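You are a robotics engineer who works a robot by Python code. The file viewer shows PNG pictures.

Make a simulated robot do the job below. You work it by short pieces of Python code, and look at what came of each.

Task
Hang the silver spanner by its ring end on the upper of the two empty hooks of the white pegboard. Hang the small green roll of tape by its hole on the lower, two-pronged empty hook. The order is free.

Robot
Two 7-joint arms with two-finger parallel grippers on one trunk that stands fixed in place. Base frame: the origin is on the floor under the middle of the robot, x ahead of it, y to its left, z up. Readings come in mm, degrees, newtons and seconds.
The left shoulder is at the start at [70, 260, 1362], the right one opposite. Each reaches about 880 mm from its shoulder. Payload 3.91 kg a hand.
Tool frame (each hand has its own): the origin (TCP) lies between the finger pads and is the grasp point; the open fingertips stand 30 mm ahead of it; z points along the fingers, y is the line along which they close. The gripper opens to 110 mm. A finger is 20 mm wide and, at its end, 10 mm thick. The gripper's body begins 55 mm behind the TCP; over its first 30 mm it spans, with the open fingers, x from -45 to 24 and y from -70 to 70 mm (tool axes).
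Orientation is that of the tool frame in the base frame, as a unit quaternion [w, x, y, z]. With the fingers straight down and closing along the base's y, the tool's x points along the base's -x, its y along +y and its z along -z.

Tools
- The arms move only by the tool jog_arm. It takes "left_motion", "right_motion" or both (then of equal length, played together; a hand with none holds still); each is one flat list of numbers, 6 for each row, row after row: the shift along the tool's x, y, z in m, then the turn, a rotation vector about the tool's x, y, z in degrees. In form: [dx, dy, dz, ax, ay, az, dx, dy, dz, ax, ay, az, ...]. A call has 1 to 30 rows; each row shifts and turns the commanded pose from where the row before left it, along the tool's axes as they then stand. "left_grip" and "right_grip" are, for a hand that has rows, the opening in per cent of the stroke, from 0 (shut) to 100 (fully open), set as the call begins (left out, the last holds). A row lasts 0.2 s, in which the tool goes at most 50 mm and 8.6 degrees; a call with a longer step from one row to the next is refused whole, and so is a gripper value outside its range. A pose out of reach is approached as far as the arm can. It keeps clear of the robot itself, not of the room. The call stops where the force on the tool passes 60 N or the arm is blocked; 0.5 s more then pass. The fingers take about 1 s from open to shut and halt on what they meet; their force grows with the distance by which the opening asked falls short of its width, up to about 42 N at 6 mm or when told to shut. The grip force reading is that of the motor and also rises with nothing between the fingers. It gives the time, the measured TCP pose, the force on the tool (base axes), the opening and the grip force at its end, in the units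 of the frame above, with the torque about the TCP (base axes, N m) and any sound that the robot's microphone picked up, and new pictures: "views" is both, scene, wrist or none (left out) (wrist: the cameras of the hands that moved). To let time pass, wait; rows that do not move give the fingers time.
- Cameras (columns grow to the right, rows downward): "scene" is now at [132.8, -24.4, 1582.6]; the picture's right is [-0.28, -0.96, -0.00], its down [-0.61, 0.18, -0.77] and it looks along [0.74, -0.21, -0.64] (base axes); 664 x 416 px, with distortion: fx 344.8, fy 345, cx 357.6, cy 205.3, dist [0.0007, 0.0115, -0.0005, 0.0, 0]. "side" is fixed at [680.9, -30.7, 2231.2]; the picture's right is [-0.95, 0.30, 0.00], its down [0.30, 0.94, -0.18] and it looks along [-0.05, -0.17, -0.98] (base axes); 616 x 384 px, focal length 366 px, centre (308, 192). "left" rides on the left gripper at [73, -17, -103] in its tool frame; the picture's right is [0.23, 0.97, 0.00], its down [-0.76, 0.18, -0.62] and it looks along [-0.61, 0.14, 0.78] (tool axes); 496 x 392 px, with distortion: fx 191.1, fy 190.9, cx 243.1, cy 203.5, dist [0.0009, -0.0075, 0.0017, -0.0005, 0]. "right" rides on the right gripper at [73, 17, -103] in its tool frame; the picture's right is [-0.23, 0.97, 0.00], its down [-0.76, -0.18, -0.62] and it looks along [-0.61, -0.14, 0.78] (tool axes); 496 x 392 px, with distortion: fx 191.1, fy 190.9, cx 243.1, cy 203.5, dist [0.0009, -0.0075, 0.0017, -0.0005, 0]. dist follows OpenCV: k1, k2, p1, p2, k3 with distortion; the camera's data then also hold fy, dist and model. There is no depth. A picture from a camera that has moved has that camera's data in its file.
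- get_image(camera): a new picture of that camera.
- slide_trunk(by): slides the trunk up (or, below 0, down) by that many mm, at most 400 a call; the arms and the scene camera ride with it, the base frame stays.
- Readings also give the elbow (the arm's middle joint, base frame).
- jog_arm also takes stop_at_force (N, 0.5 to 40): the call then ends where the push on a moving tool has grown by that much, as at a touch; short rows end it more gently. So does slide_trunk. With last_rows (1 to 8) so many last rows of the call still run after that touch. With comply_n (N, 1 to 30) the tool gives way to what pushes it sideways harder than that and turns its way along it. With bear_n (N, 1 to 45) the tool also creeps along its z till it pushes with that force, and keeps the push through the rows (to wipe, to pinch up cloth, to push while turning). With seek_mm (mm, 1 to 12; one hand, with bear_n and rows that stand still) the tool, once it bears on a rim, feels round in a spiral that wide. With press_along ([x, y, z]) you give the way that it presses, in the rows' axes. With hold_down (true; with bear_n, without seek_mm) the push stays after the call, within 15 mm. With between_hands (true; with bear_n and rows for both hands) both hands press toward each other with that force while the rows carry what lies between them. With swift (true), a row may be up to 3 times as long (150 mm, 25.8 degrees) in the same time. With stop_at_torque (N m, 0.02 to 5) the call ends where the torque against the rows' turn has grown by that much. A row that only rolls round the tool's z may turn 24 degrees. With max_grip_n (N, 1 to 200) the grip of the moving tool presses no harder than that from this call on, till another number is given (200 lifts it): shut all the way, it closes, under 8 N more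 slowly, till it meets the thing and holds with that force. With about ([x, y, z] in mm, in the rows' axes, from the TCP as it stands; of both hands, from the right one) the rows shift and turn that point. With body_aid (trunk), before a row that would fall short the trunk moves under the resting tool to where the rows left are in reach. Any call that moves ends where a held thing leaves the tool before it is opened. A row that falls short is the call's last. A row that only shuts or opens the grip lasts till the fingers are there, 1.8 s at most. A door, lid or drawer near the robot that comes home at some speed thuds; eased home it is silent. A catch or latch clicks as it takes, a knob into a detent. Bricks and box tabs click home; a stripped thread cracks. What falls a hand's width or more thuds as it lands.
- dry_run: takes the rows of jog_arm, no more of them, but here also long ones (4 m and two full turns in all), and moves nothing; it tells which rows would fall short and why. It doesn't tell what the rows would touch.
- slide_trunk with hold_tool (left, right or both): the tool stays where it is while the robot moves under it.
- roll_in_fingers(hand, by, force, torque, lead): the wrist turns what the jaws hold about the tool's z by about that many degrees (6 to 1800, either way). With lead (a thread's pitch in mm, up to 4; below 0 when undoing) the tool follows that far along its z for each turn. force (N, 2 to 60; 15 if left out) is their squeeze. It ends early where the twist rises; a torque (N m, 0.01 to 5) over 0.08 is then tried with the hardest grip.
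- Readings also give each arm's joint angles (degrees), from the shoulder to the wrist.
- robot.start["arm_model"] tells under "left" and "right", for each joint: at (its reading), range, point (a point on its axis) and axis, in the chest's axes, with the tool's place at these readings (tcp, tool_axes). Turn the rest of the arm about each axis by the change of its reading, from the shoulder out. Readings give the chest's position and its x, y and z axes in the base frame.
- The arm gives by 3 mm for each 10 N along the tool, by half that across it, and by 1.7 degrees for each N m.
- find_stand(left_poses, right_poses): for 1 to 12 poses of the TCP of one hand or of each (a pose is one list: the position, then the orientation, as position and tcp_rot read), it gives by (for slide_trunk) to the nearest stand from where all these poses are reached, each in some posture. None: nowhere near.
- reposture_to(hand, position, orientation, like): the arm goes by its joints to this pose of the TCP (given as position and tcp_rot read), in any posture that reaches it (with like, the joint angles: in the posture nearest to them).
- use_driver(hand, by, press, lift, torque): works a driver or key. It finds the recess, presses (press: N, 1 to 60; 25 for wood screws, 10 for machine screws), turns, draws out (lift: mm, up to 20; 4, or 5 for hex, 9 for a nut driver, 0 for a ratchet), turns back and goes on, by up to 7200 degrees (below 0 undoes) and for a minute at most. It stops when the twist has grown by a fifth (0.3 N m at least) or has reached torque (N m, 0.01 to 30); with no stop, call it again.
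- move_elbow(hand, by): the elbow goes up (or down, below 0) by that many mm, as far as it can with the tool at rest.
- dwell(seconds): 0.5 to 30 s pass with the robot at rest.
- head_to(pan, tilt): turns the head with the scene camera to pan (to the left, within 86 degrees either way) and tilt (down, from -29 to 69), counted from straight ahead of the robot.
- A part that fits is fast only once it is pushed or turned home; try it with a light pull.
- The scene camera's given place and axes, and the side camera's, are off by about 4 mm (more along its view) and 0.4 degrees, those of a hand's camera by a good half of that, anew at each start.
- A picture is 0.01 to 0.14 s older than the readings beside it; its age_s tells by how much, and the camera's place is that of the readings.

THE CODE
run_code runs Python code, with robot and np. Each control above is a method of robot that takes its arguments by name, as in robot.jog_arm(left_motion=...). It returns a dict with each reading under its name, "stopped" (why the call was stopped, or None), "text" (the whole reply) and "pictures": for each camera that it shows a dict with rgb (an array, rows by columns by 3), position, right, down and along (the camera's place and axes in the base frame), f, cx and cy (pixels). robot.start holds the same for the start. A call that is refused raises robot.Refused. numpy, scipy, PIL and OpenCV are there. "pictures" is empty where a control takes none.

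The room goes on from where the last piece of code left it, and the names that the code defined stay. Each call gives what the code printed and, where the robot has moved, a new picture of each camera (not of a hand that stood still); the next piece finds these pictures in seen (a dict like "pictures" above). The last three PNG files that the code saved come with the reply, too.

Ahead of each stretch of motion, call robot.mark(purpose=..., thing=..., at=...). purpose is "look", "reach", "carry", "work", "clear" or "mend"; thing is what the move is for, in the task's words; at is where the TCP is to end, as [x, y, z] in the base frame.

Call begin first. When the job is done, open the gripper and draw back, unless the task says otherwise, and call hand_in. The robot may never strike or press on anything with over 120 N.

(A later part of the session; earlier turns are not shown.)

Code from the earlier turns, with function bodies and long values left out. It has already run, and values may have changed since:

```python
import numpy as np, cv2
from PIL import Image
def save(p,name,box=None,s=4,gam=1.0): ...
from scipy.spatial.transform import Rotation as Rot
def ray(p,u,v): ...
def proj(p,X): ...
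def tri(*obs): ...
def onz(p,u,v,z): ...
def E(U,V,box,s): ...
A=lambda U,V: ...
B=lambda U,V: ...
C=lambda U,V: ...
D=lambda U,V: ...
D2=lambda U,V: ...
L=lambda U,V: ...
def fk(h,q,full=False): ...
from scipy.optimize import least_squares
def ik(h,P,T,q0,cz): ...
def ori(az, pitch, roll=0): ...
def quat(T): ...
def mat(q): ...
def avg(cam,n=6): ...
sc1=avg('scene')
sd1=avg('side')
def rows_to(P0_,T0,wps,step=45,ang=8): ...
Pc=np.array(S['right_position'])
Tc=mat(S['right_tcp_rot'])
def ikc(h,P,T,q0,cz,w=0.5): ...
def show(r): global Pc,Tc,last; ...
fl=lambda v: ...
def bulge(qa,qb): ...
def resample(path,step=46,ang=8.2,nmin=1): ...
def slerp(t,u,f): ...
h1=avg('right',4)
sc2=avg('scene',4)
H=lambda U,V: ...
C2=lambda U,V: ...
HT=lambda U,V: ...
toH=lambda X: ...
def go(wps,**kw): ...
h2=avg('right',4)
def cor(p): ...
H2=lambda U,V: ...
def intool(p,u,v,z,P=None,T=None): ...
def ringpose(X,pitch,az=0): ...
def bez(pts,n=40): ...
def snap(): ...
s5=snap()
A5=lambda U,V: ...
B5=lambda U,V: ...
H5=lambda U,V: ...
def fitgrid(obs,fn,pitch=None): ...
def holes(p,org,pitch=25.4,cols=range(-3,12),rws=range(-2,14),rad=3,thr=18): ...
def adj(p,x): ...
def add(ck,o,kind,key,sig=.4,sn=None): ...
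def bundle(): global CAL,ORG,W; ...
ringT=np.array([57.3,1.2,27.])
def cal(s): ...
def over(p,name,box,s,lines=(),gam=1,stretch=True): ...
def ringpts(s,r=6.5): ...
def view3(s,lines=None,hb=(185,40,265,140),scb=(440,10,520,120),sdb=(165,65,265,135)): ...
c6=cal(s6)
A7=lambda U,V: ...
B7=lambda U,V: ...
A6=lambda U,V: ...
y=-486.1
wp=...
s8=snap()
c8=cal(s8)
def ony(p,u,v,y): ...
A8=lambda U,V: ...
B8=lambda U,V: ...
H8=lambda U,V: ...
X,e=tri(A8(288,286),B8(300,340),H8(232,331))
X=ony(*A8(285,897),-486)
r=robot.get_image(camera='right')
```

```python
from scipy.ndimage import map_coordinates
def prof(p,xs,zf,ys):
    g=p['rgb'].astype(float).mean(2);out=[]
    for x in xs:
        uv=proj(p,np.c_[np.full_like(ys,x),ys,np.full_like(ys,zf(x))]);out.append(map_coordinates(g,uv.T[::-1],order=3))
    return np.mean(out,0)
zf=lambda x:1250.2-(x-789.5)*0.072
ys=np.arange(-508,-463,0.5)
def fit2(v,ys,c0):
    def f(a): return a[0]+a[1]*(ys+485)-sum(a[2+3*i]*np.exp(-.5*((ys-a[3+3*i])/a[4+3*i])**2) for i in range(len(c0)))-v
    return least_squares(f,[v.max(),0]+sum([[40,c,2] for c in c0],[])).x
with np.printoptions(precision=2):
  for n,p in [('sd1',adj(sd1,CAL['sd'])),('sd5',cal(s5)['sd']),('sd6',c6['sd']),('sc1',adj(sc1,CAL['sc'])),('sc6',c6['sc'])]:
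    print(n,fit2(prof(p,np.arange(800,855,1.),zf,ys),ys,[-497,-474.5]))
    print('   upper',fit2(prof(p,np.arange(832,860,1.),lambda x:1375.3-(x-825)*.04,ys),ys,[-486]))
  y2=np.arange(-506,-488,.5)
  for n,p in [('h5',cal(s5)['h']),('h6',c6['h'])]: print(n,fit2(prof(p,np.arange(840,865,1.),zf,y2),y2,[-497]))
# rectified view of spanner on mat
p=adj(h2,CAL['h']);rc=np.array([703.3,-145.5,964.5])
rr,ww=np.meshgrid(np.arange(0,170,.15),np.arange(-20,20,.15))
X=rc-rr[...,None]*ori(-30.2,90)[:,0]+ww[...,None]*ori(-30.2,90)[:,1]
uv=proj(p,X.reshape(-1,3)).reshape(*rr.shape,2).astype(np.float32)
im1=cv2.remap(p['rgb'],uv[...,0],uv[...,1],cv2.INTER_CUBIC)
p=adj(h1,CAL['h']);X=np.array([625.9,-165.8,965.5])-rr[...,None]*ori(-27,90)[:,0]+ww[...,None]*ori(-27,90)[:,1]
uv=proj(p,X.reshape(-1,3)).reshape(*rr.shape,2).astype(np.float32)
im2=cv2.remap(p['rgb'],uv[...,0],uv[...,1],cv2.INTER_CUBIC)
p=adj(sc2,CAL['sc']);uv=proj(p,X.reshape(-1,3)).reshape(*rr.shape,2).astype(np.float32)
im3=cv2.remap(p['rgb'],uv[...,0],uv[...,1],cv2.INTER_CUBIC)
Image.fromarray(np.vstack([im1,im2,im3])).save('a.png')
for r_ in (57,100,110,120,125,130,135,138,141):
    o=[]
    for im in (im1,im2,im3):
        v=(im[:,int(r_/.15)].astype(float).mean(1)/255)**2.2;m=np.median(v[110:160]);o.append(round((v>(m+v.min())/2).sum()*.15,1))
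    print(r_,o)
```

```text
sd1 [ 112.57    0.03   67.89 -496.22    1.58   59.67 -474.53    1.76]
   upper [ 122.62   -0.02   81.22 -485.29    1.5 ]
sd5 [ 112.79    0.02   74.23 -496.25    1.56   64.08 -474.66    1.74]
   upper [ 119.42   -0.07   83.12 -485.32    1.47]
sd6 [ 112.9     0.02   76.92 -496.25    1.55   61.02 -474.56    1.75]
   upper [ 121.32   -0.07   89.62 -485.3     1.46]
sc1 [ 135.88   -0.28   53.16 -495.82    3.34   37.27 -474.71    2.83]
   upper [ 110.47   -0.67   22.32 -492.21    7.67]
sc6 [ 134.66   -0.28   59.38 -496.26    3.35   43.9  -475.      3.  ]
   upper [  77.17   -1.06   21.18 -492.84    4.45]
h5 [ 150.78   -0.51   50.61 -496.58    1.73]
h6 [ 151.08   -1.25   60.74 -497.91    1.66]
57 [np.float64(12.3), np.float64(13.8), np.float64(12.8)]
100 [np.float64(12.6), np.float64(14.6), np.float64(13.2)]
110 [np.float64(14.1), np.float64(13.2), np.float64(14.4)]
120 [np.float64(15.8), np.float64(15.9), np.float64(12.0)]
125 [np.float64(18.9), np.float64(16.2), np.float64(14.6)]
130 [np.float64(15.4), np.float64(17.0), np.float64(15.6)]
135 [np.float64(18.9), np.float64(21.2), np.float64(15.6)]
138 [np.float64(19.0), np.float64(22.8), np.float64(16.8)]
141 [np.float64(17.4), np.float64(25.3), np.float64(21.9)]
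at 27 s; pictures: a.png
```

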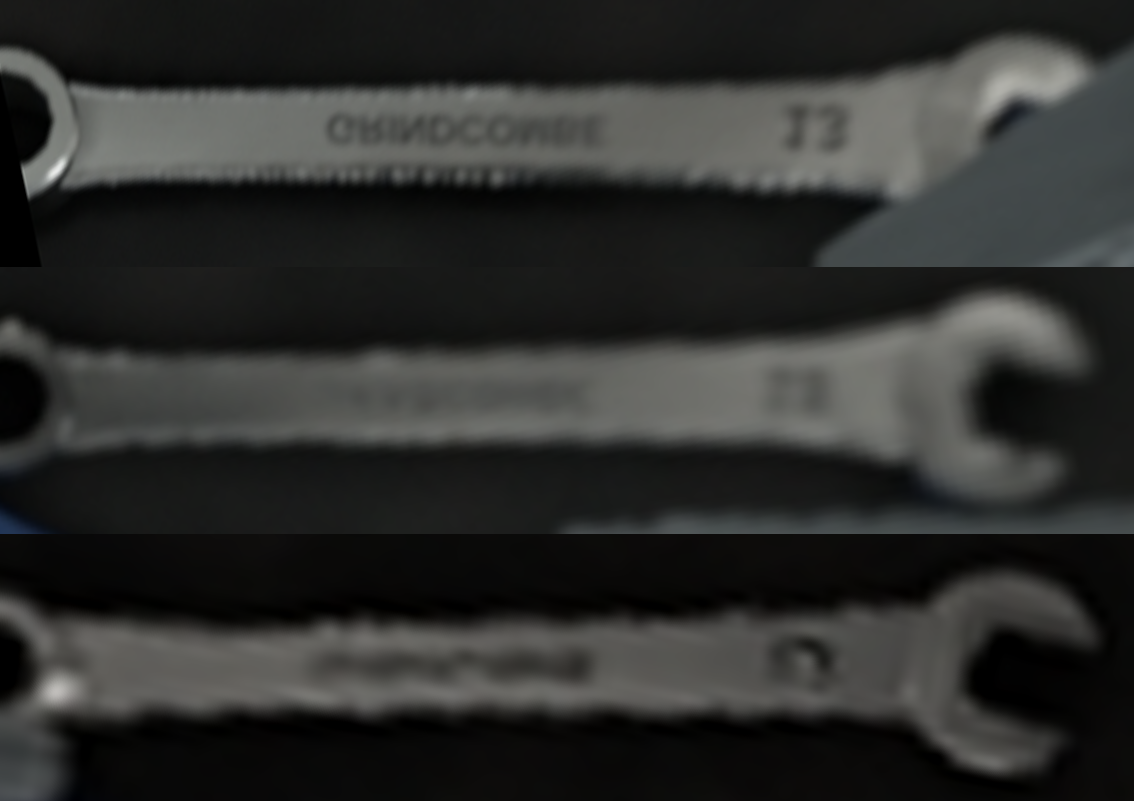

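```python
ringT=np.array([55.6,0.6,32.6]);off=6.3
R0=Pc+Tc@ringT;print(R0)
y=R0[1]-0.6
wp=[(*ringpose([828.3,y,1371.8],19.6-off),3),(*ringpose([828.0,y,1371.3],14.5-off),6)]
robot.mark(purpose='carry',thing='silver spanner',at=fl(wp[-1][0]))
go(wp,stop_at_force=9)
s9=snap();view3(s9,hb=(175,30,295,220));print(Pc+Tc@ringT)
```

```text
[ 832.3 -486.1 1372.1]
stopped None t 29.5
  right_position [784.8, -485.2, 1321.2]
  right_tcp_rot [-0.001, 0.759, 0.001, 0.651]
  right_contact_force [-5.7, 2.1, 3.7]
  right_torque [-0.1, 0.18, 0.04]
  right_gripper_width 12.1
  right_grip_force 41.9
  right_joint angles [105.9, 55.4, -118.5, 78.0, -0.6, -18.7, -74.2]
  chest position [-1.8, 0.3, 1362.4]
[ 825.5 -485.7 1371.2]
at 29 s; pictures: scene, right, side, a.png, b.png, c.png
```

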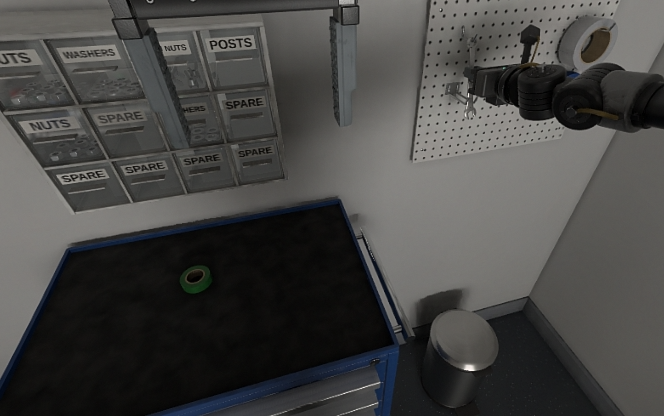

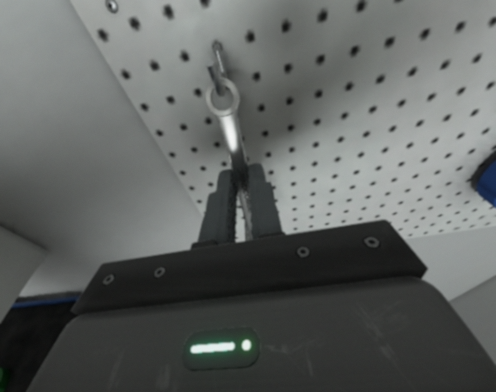

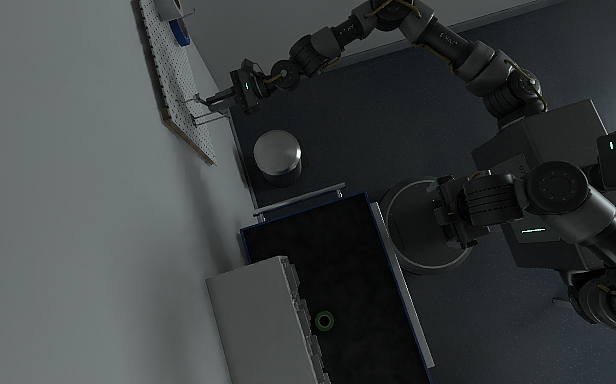

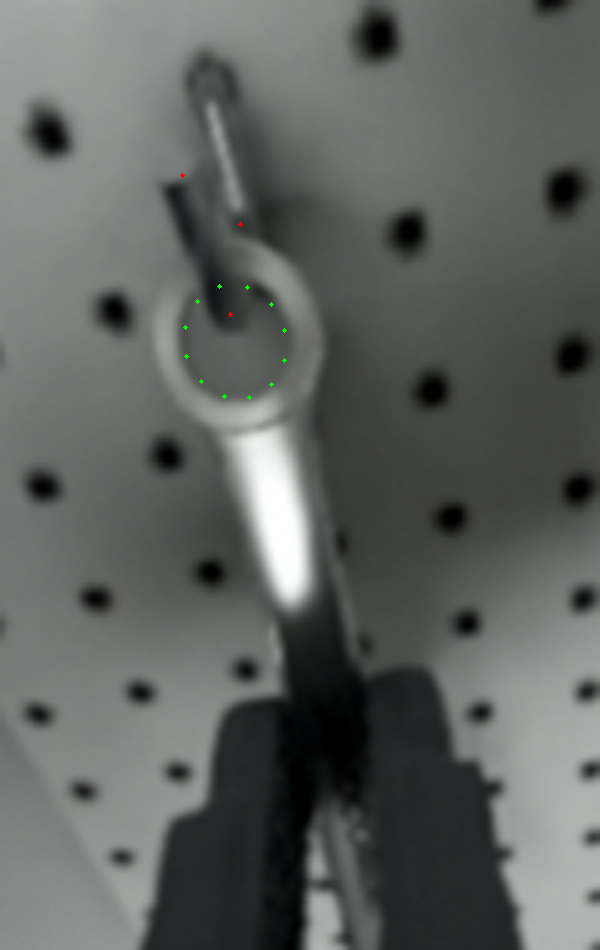

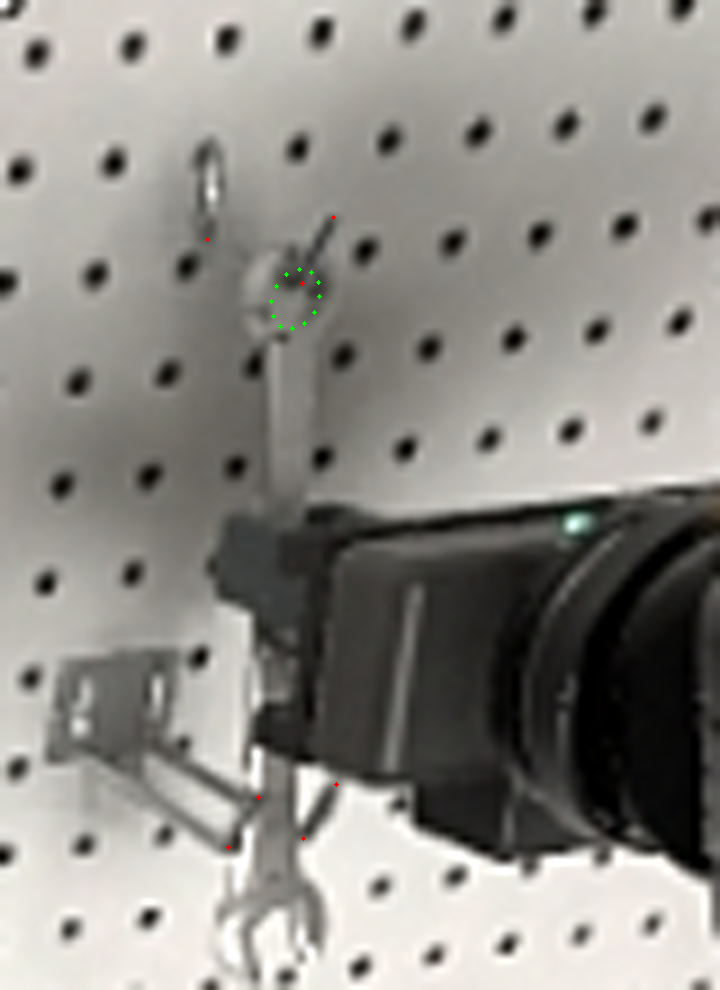

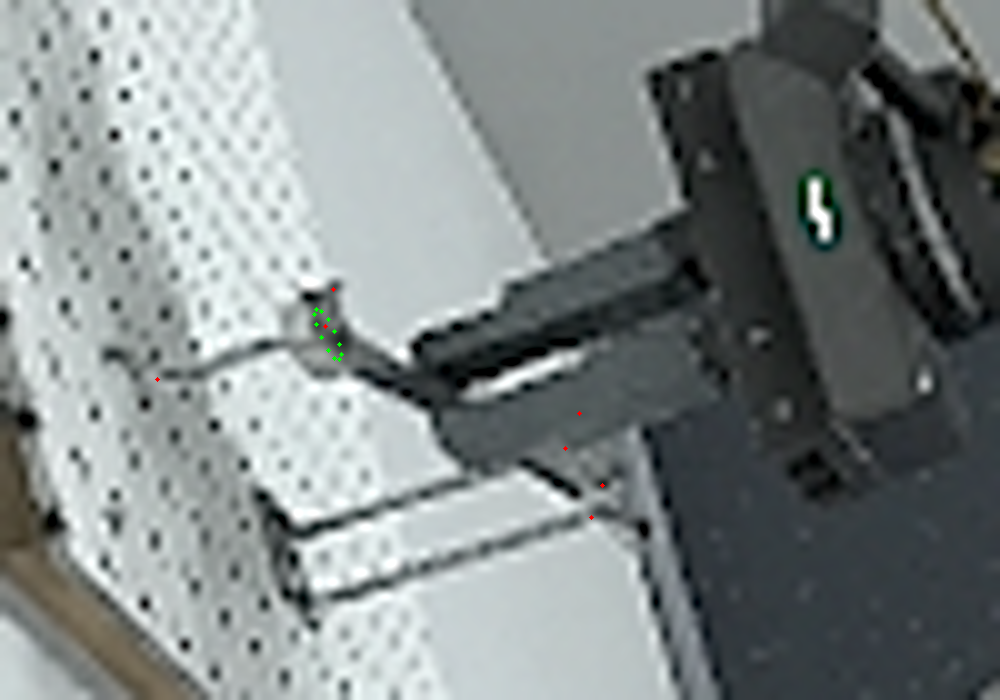

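```python
c9=cal(s9)
A9=lambda U,V:(c9['sc'],*E(U,V,(440,10),9)); B9=lambda U,V:(c9['sd'],*E(U,V,(165,65),10)); H9=lambda U,V:(c9['h'],*E(U,V,(175,30),5))
X,e=tri(A9(288,294),B9(316,335),H9(238,333));print('ring',X,e,Tc.T@(X-Pc))
J=ony(*A9(272,905),-485.4);print('jaw',J,Tc.T@(J-Pc))
def rel(X,J):
    a=(J-X)[[0,2]];L_=np.linalg.norm(a);a/=L_;n=np.array([-a[1],a[0]])
    print('len',L_,'tilt',np.degrees(np.arctan2(-a[0],-a[1])))
    for nm,p in [('tip',[781.8,1267]),('bend',[789.5,1250.2])]:
        d=np.array(p)-X[[0,2]];print(nm,'r',d@a,'behind',d@n)
rel(X,J);rel(np.array([832.3,0,1372.1]),ony(*A8(285,897),-485.4))
def rect(p,y,x0,x1,z0,z1,st=.15):
    xx,zz=np.meshgrid(np.arange(x0,x1,st),np.arange(z1,z0,-st))
    uv=proj(p,np.c_[xx.ravel(),np.full(xx.size,y),zz.ravel()]).reshape(*xx.shape,2).astype(np.float32)
    return cv2.remap(p['rgb'],uv[...,0],uv[...,1],cv2.INTER_CUBIC)
im=np.hstack([rect(c['sc'],-485.4,745,855,1205,1400,.2) for c in (c8,c9)])
Image.fromarray(np.clip(im*1.5,0,255).astype(np.uint8)).save('a.png')
over(c9['sc'],'b.png',(455,80,490,125),22)
```

```text
ring [ 828.5 -486.  1371.4] [0.4, 0.4, 0.1] [56.3  0.9 35.5]
jaw [ 781.6 -485.4 1236.5] [-84.1   0.2   9.7]
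len 142.80203601871546 tilt 19.14957750599796
tip r 113.97502944157404 behind -9.81988050668299
bend r 127.31953566907683 behind 2.9650384818807773
len 142.96330307057528 tilt 21.743451531326624
tip r 116.33012415475775 behind -7.972591431813764
bend r 129.08236120220823 behind 5.403149679826765
at 29 s; pictures: a.png, b.png
```

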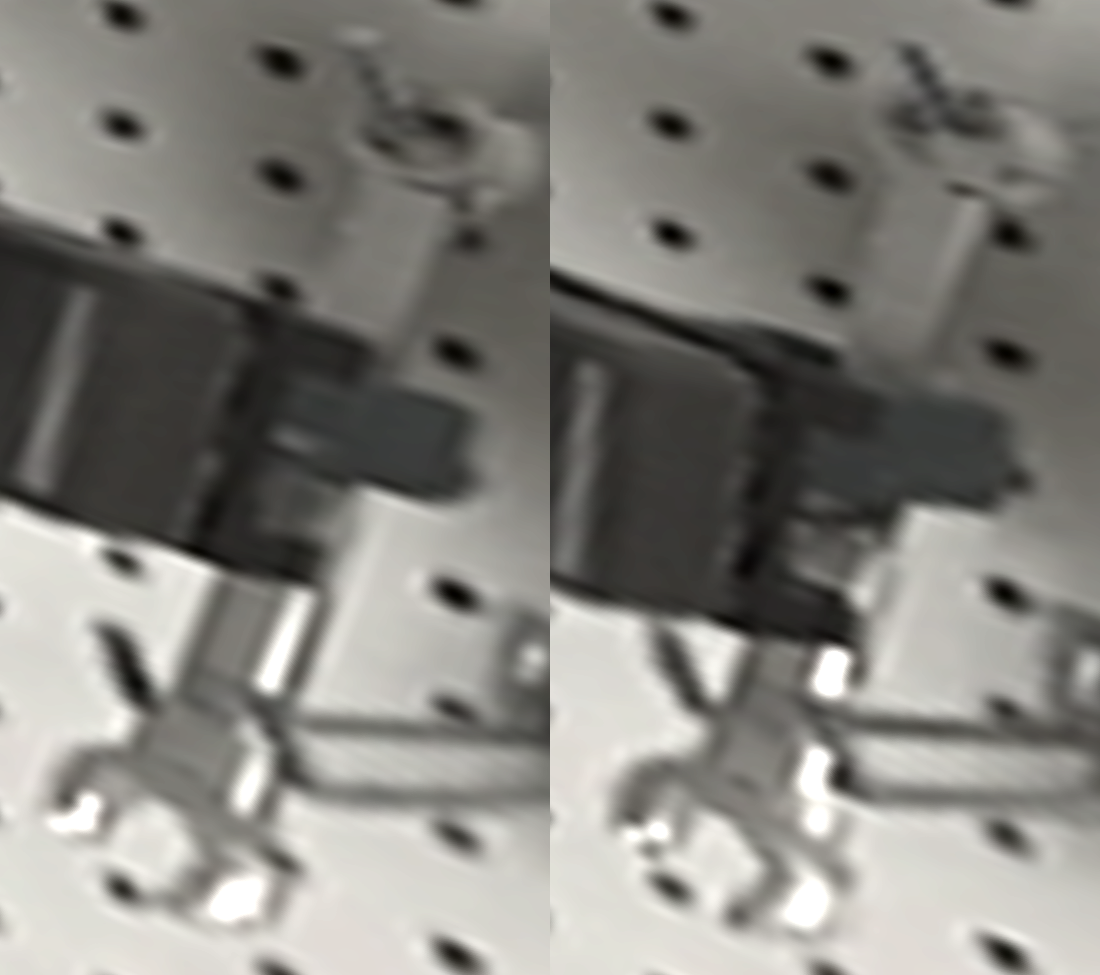

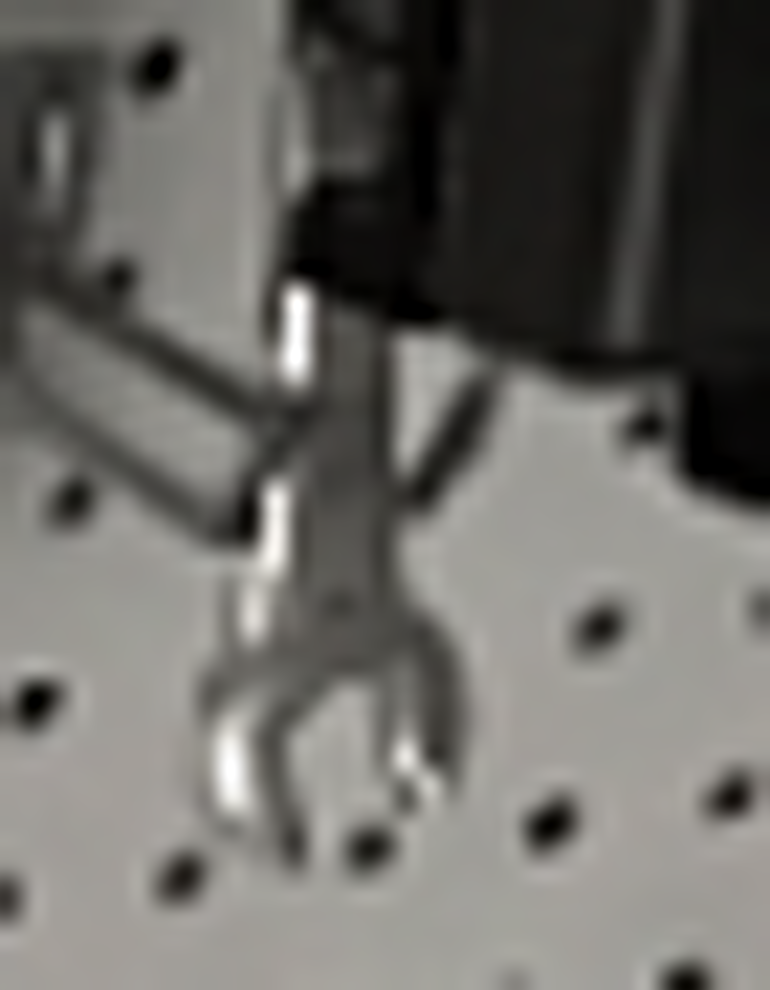

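```python
ringT=np.array([56.3,0.7,35.5]);off=10.4
def sp(X,tilt,tw=0,side=0):
    Ts=Rot.from_euler('x',side,degrees=True).as_matrix()@ori(0,tilt)@Rot.from_euler('x',tw,degrees=True).as_matrix()
    T=Ts@(ori(0,0).T@ori(0,off)).T
    return (np.array(X,float)-T@ringT,T)
y=-485.7
for tw in (33,-33):
    wp=[(*sp([829.5,y,1372.5],22,0),2),(*sp([830,y,1372.6],21.5,tw),7),(*sp([830,y,1372.3],8,tw),7),(*sp([845,y,1371],4,0),7)]
    print(tw,wp[1][0],wp[1][1][:,2],robot.dry_run(right_motion=rows_to(Pc,Tc,wp))['text'])
    q=np.array(last['right_joint angles'])
    for w in wp: q,e=ik('right',w[0],w[1],q,1362);print('  ',q,round(e,1))
```

```text
33 [ 787.7 -498.6 1322.9] [ 0.8  0.5 -0.1] every row is in reach
   [ 108.    55.3 -118.3   78.5   -5.7  -18.2  -72.4] 0.0
   [  95.    52.1 -107.4   47.5    6.9   37.7  -70. ] 0.0
   [ 83.4  47.7 -96.3  38.   20.5  40.5 -74.5] 0.0
   [ 84.3  51.7 -98.   67.4  19.1 -16.2 -90.2] 0.0
-33 [ 788.4 -471.6 1322.6] [ 0.8 -0.5 -0.1] every row is in reach
   [ 108.    55.3 -118.3   78.5   -5.7  -18.2  -72.4] 0.0
   [ 102.7   42.6 -108.3   77.3  -30.9  -60.1  -62.6] 0.0
   [ 104.1   38.8 -126.3   74.9   -7.4  -65.   -59.1] 0.0
   [ 101.5   46.5 -135.8   65.9   29.7  -23.2  -69. ] 0.0
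at 29 s; pictures: scene, side
```

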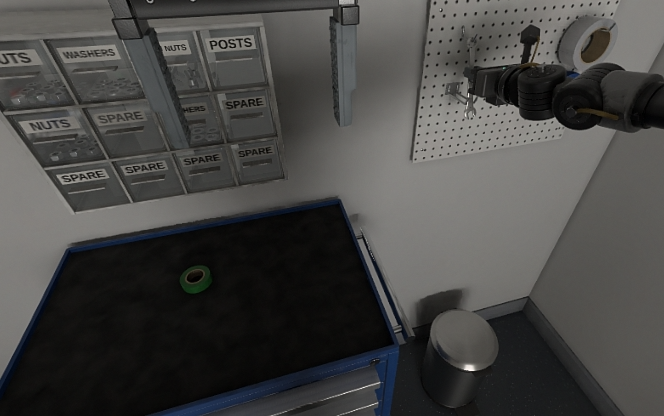

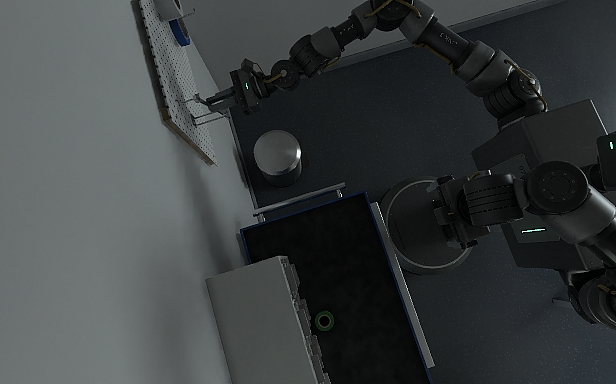

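```python
def seq(keys):
    out=[]
    for a,b in zip(keys[:-1],keys[1:]):
        n=b[-1]
        for i in range(1,n+1):
            v=np.array(a[:-1],float)+(np.array(b[:-1],float)-np.array(a[:-1],float))*i/n
            out.append((*sp(v[:3],*v[3:]),1))
    return out
Pc=Pc+[1.7,-.3,-.6]
wp=seq([(829.5,y,1371.3,19,0,0),(829.5,y,1372.5,22,3,2),(830,y,1372.8,21.5,33,7)])
robot.mark(purpose='mend',thing='silver spanner',at=fl(wp[-1][0]))
go(wp+[(*wp[-1][:2],1)]*2,stop_at_force=14)
s10=snap();view3(s10,hb=(175,30,295,220));print(Pc+Tc@ringT)
```

```text
stopped None t 31.9
  right_position [790.9, -498.6, 1322.4]
  right_tcp_rot [-0.246, 0.738, 0.141, 0.613]
  right_contact_force [3.5, -1.9, 4.5]
  right_torque [-0.06, -0.13, -0.1]
  right_gripper_width 12.1
  right_grip_force 42.3
  right_joint angles [95.2, 51.3, -109.7, 46.1, 9.9, 38.0, -68.0]
  chest position [0.7, 0.3, 1362.4]
[ 832.7 -485.4 1372.5]
at 32 s; pictures: scene, right, side, a.png, b.png, c.png
```

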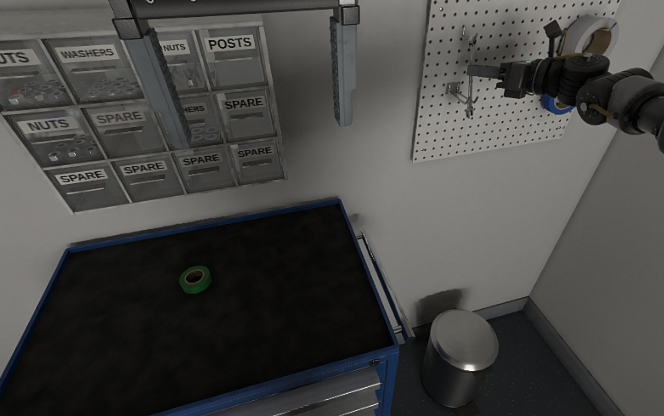

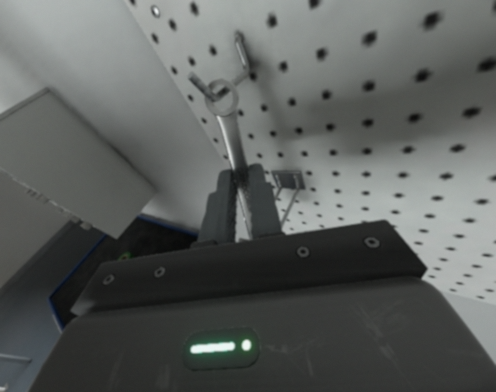

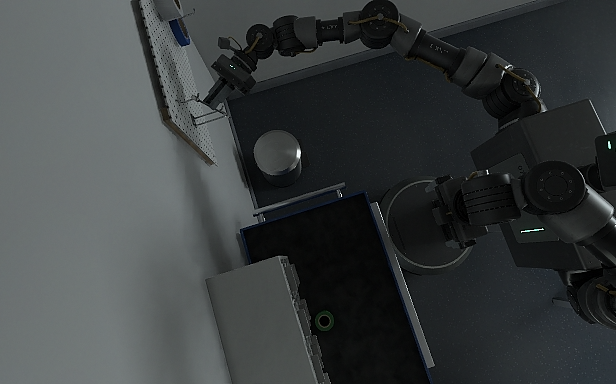

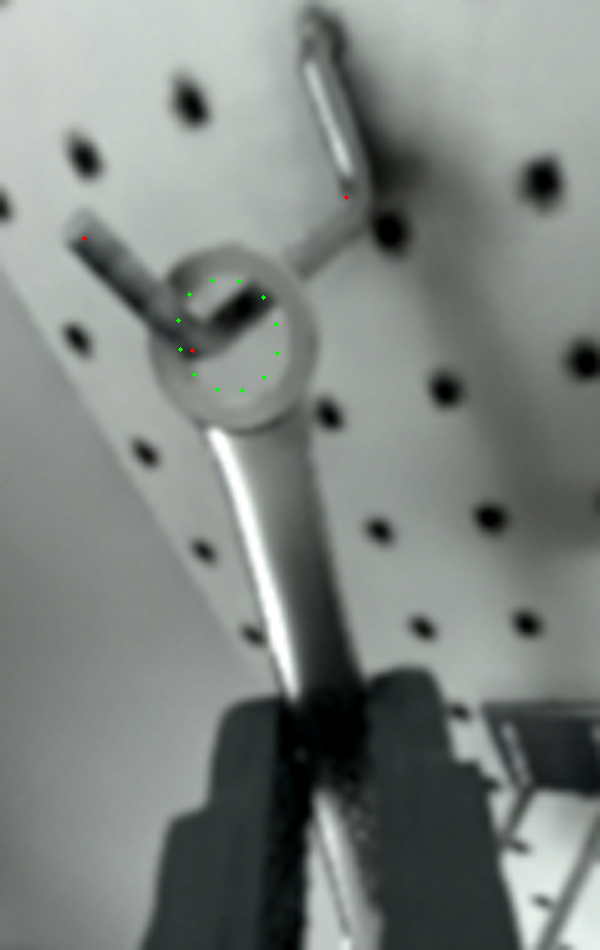

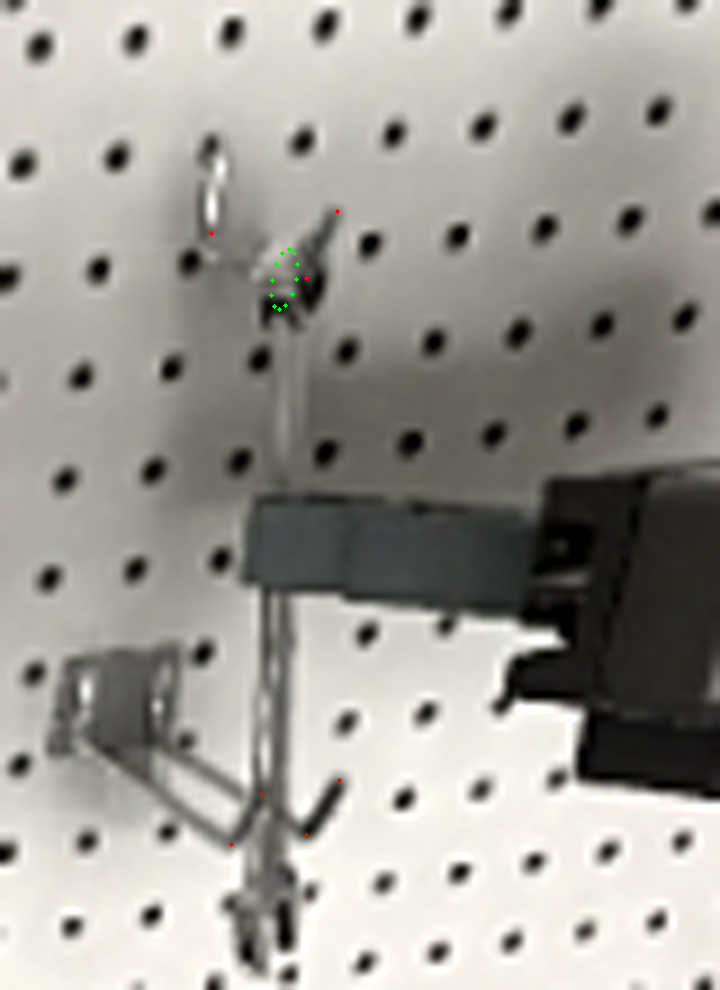

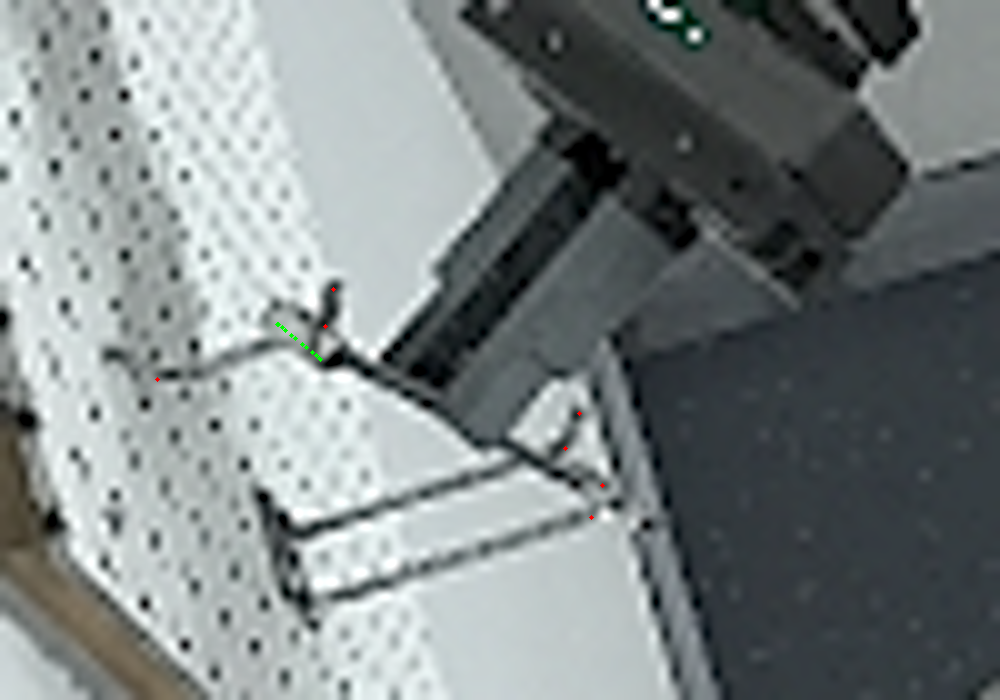

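```python
Pc=Pc+[-.7,.3,-.7]
wp=seq([(832,y,1372.2,21.5,33,0,0),(831,y,1372.2,19,33,-.35,2),(830.5,y,1372,12,33,-.35,7)])
robot.mark(purpose='carry',thing='silver spanner',at=fl(wp[-1][0]))
go(wp+[(*wp[-1][:2],1)]*2,stop_at_force=15)
s11=snap();view3(s11,hb=(175,30,315,240));print(Pc+Tc@ringT)
```

```text
stopped None t 34.2
  right_position [796.7, -500.2, 1317.2]
  right_tcp_rot [-0.233, 0.689, 0.157, 0.668]
  right_contact_force [3.3, -1.0, 4.6]
  right_torque [0.13, 0.01, -0.13]
  right_gripper_width 12.1
  right_grip_force 42.0
  right_joint angles [87.7, 49.5, -103.1, 41.4, 19.2, 38.2, -70.7]
  chest position [0.7, 0.8, 1362.3]
[ 830.4 -487.3 1373.1]
at 34 s; pictures: scene, right, side, a.png, b.png, c.png
```

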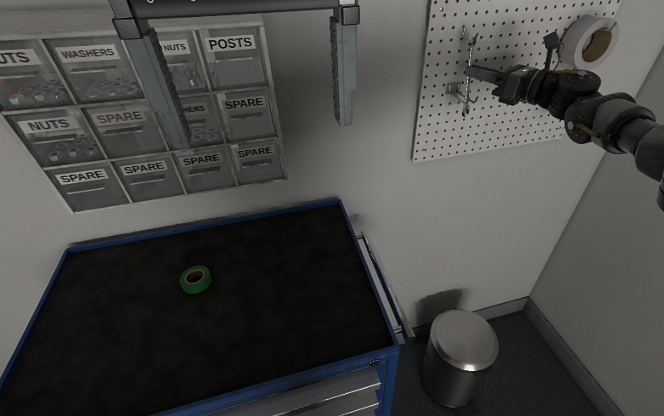

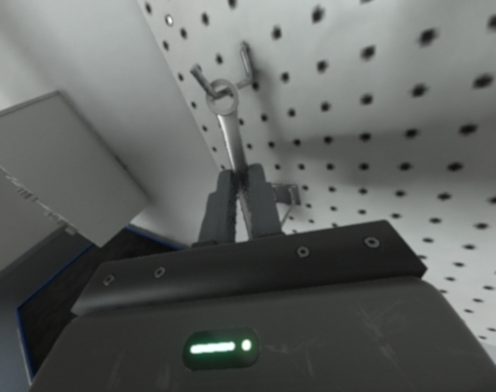

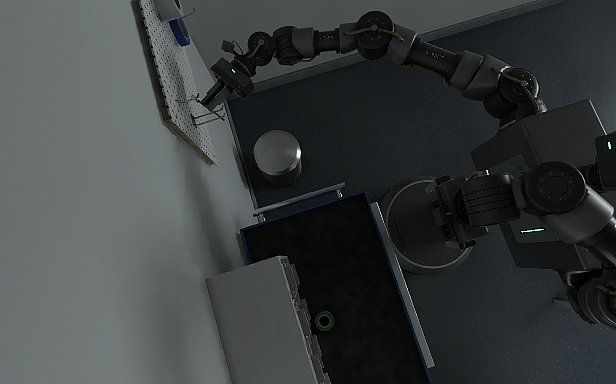

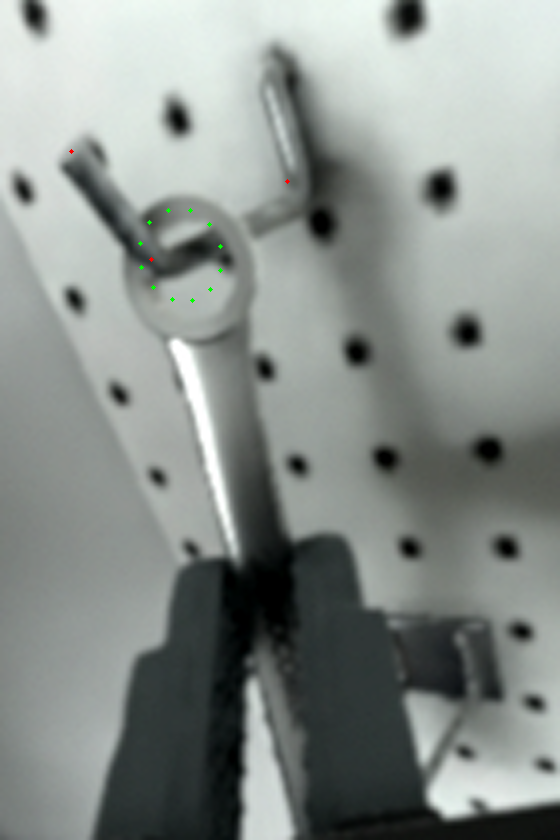

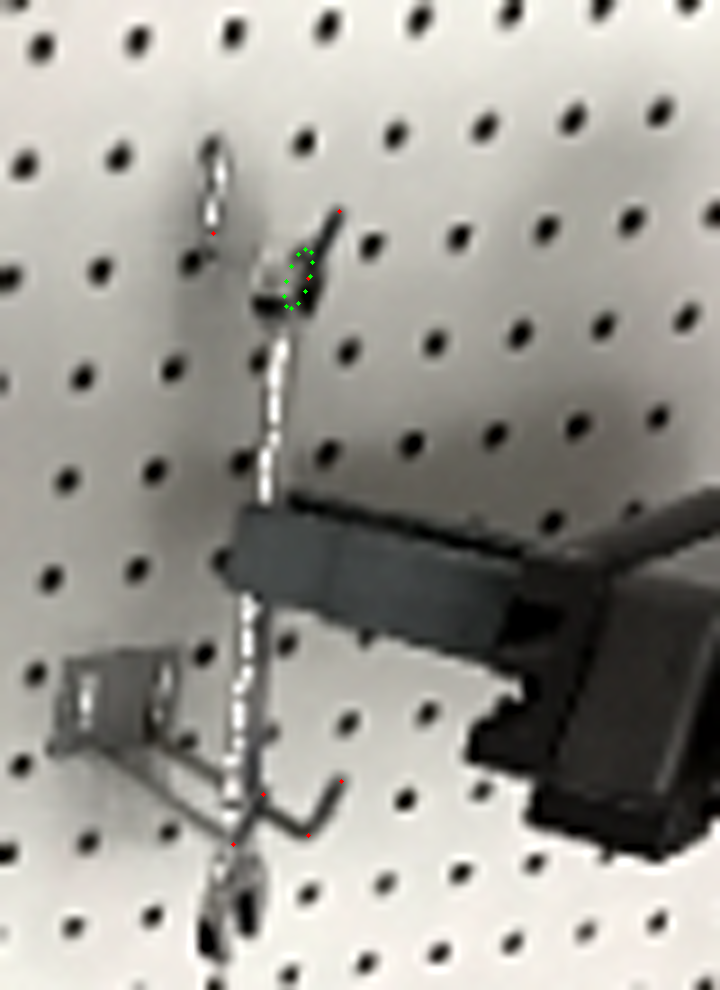

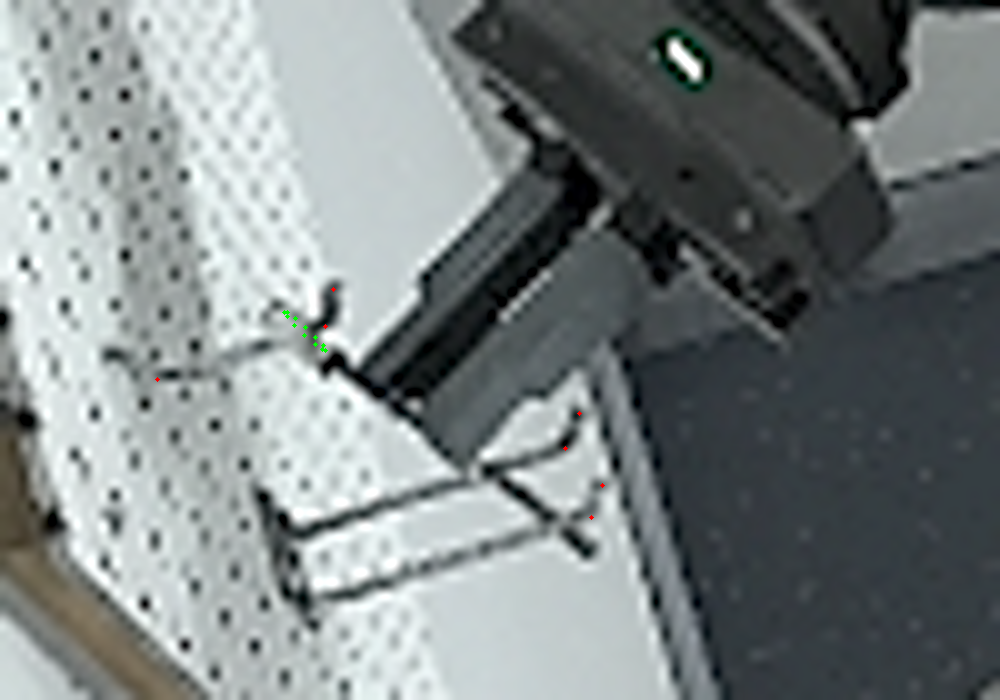

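```python
Pc=Pc+[-.7,.3,-.7]
y=-486.0
wp=seq([(830.5,-487,1372.6,12,33,-.35,0),(834,y,1372.2,5,31,-.1,4),(845,y,1369.8,3,0,0,8)])
robot.mark(purpose='carry',thing='silver spanner',at=fl(wp[-1][0]))
go(wp+[(*wp[-1][:2],1)]*2,stop_at_force=15)
s12=snap();view3(s12,hb=(175,30,295,220));print(Pc+Tc@ringT)
```

```text
stopped None t 37.2
  right_position [816.6, -484.2, 1309.9]
  right_tcp_rot [-0.002, 0.657, -0.001, 0.754]
  right_contact_force [-1.1, 1.0, 3.3]
  right_torque [-0.05, -0.11, -0.01]
  right_gripper_width 12.1
  right_grip_force 41.8
  right_joint angles [88.3, 50.5, -108.0, 65.8, 24.3, -17.1, -85.0]
  chest position [-0.4, -0.4, 1361.9]
[ 844.1 -485.1 1370.5]
at 37 s; pictures: scene, right, side, a.png, b.png, c.png
```

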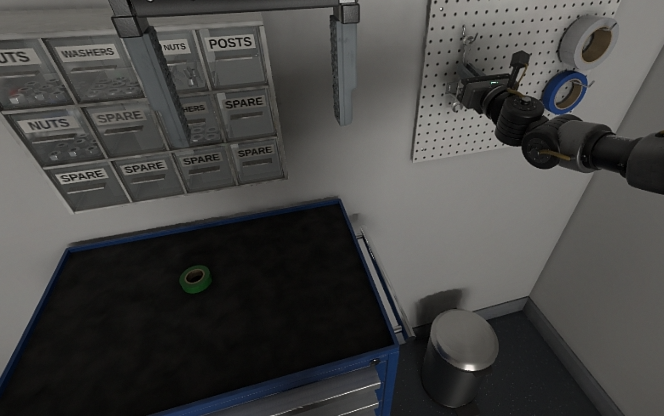

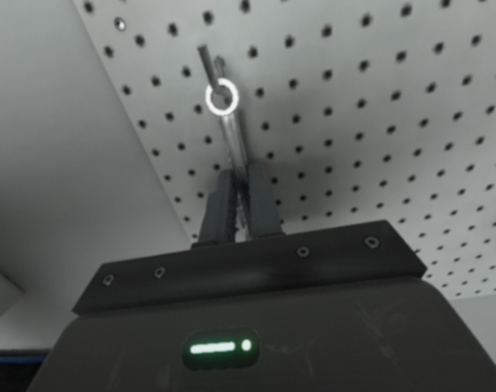

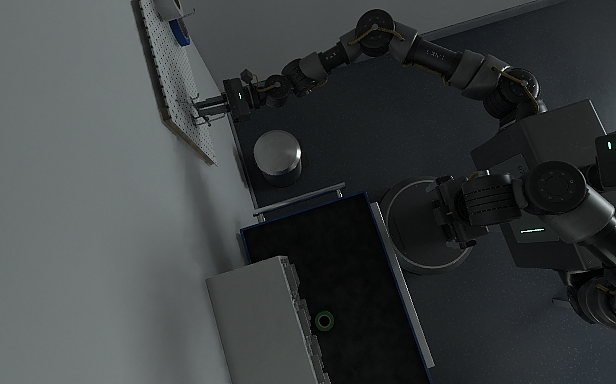

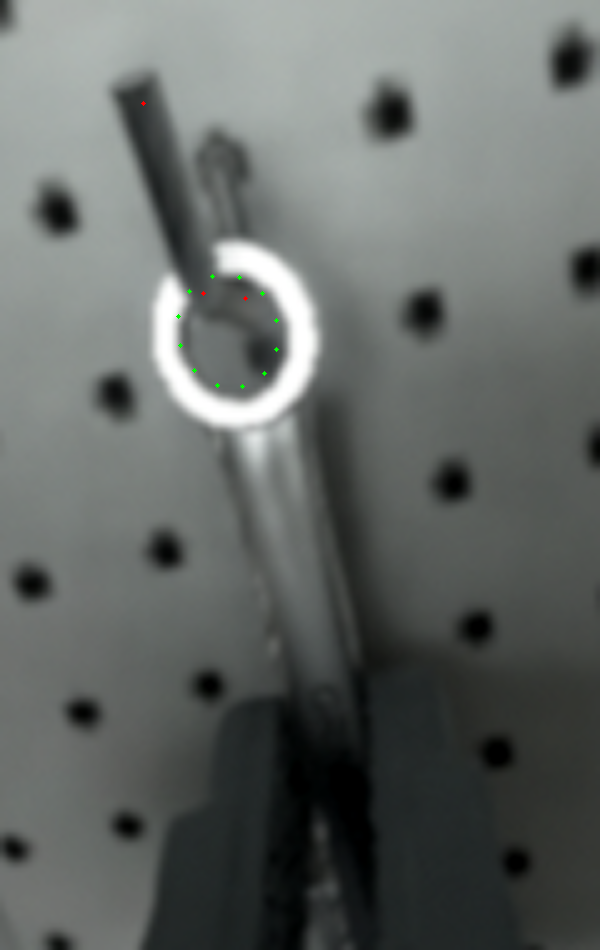

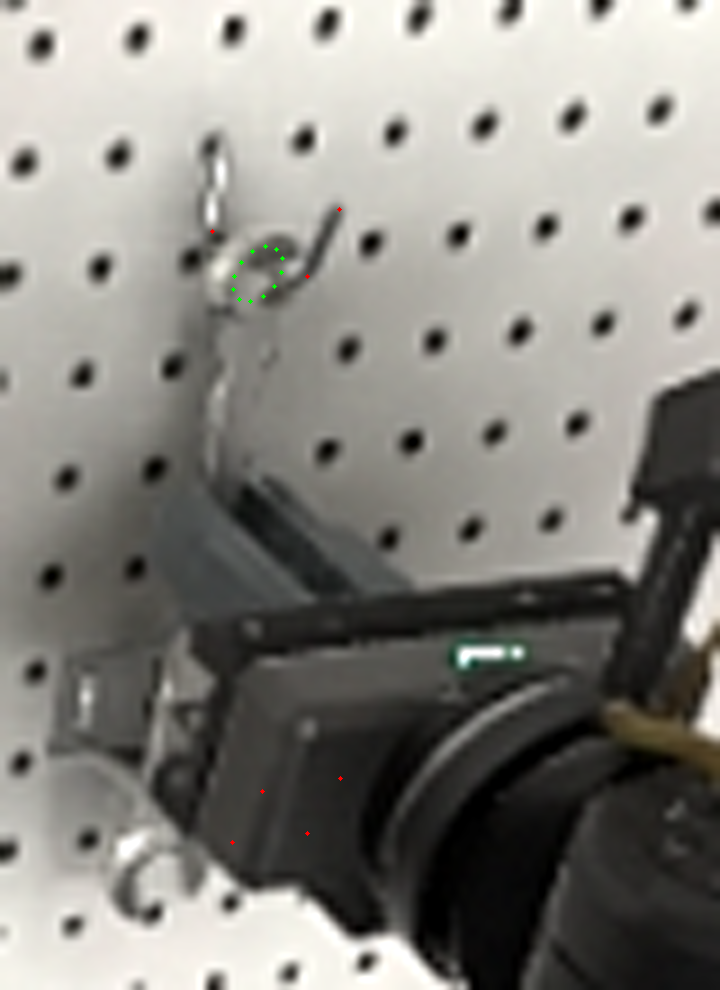

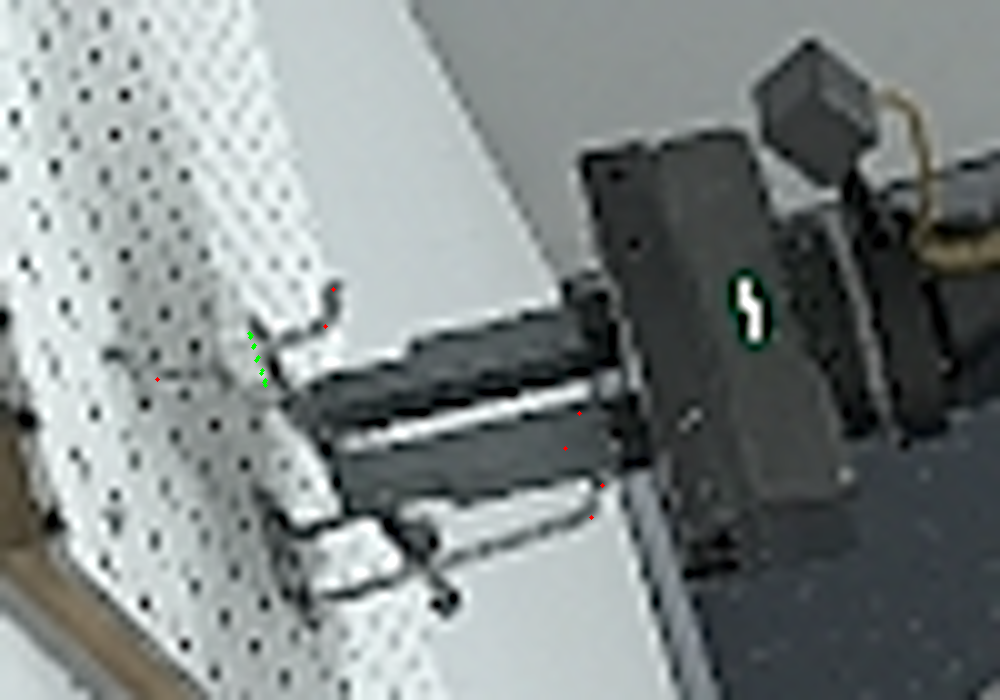

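```python
Pe=Pc+[-130,5,0]
robot.mark(purpose='clear',thing='silver spanner',at=fl(Pe))
r=robot.jog_arm(right_motion=[0]*6,right_grip=35);show(r)
go([(Pc+[-30,0,0],Tc,2),(Pe,ori(2,2),3)],right_grip=85)
s13=snap();view3(s13,lines=[],hb=(175,80,315,250))
```

```text
stopped None t 38.6
  right_position [818.1, -485.4, 1309.4]
  right_tcp_rot [-0.002, 0.656, 0.001, 0.755]
  right_contact_force [0.2, 0.2, 0.0]
  right_torque [0.0, 0.0, 0.0]
  right_gripper_width 38.1
  right_grip_force 0.0
  right_joint angles [88.1, 50.4, -108.0, 65.6, 24.6, -16.9, -85.2]
  chest position [-0.3, -0.8, 1361.3]
stopped None t 40.5
  right_position [686.5, -480.9, 1309.0]
  right_tcp_rot [-0.011, 0.724, 0.011, 0.69]
  right_contact_force [-0.2, -0.6, 1.1]
  right_torque [0.03, 0.02, -0.01]
  right_gripper_width 93.0
  right_grip_force 0.0
  right_joint angles [98.6, 71.5, -110.0, 101.7, 8.8, -27.9, -88.1]
  chest position [0.8, 0.1, 1359.8]
at 40 s; pictures: scene, right, side, a.png, b.png, c.png
```

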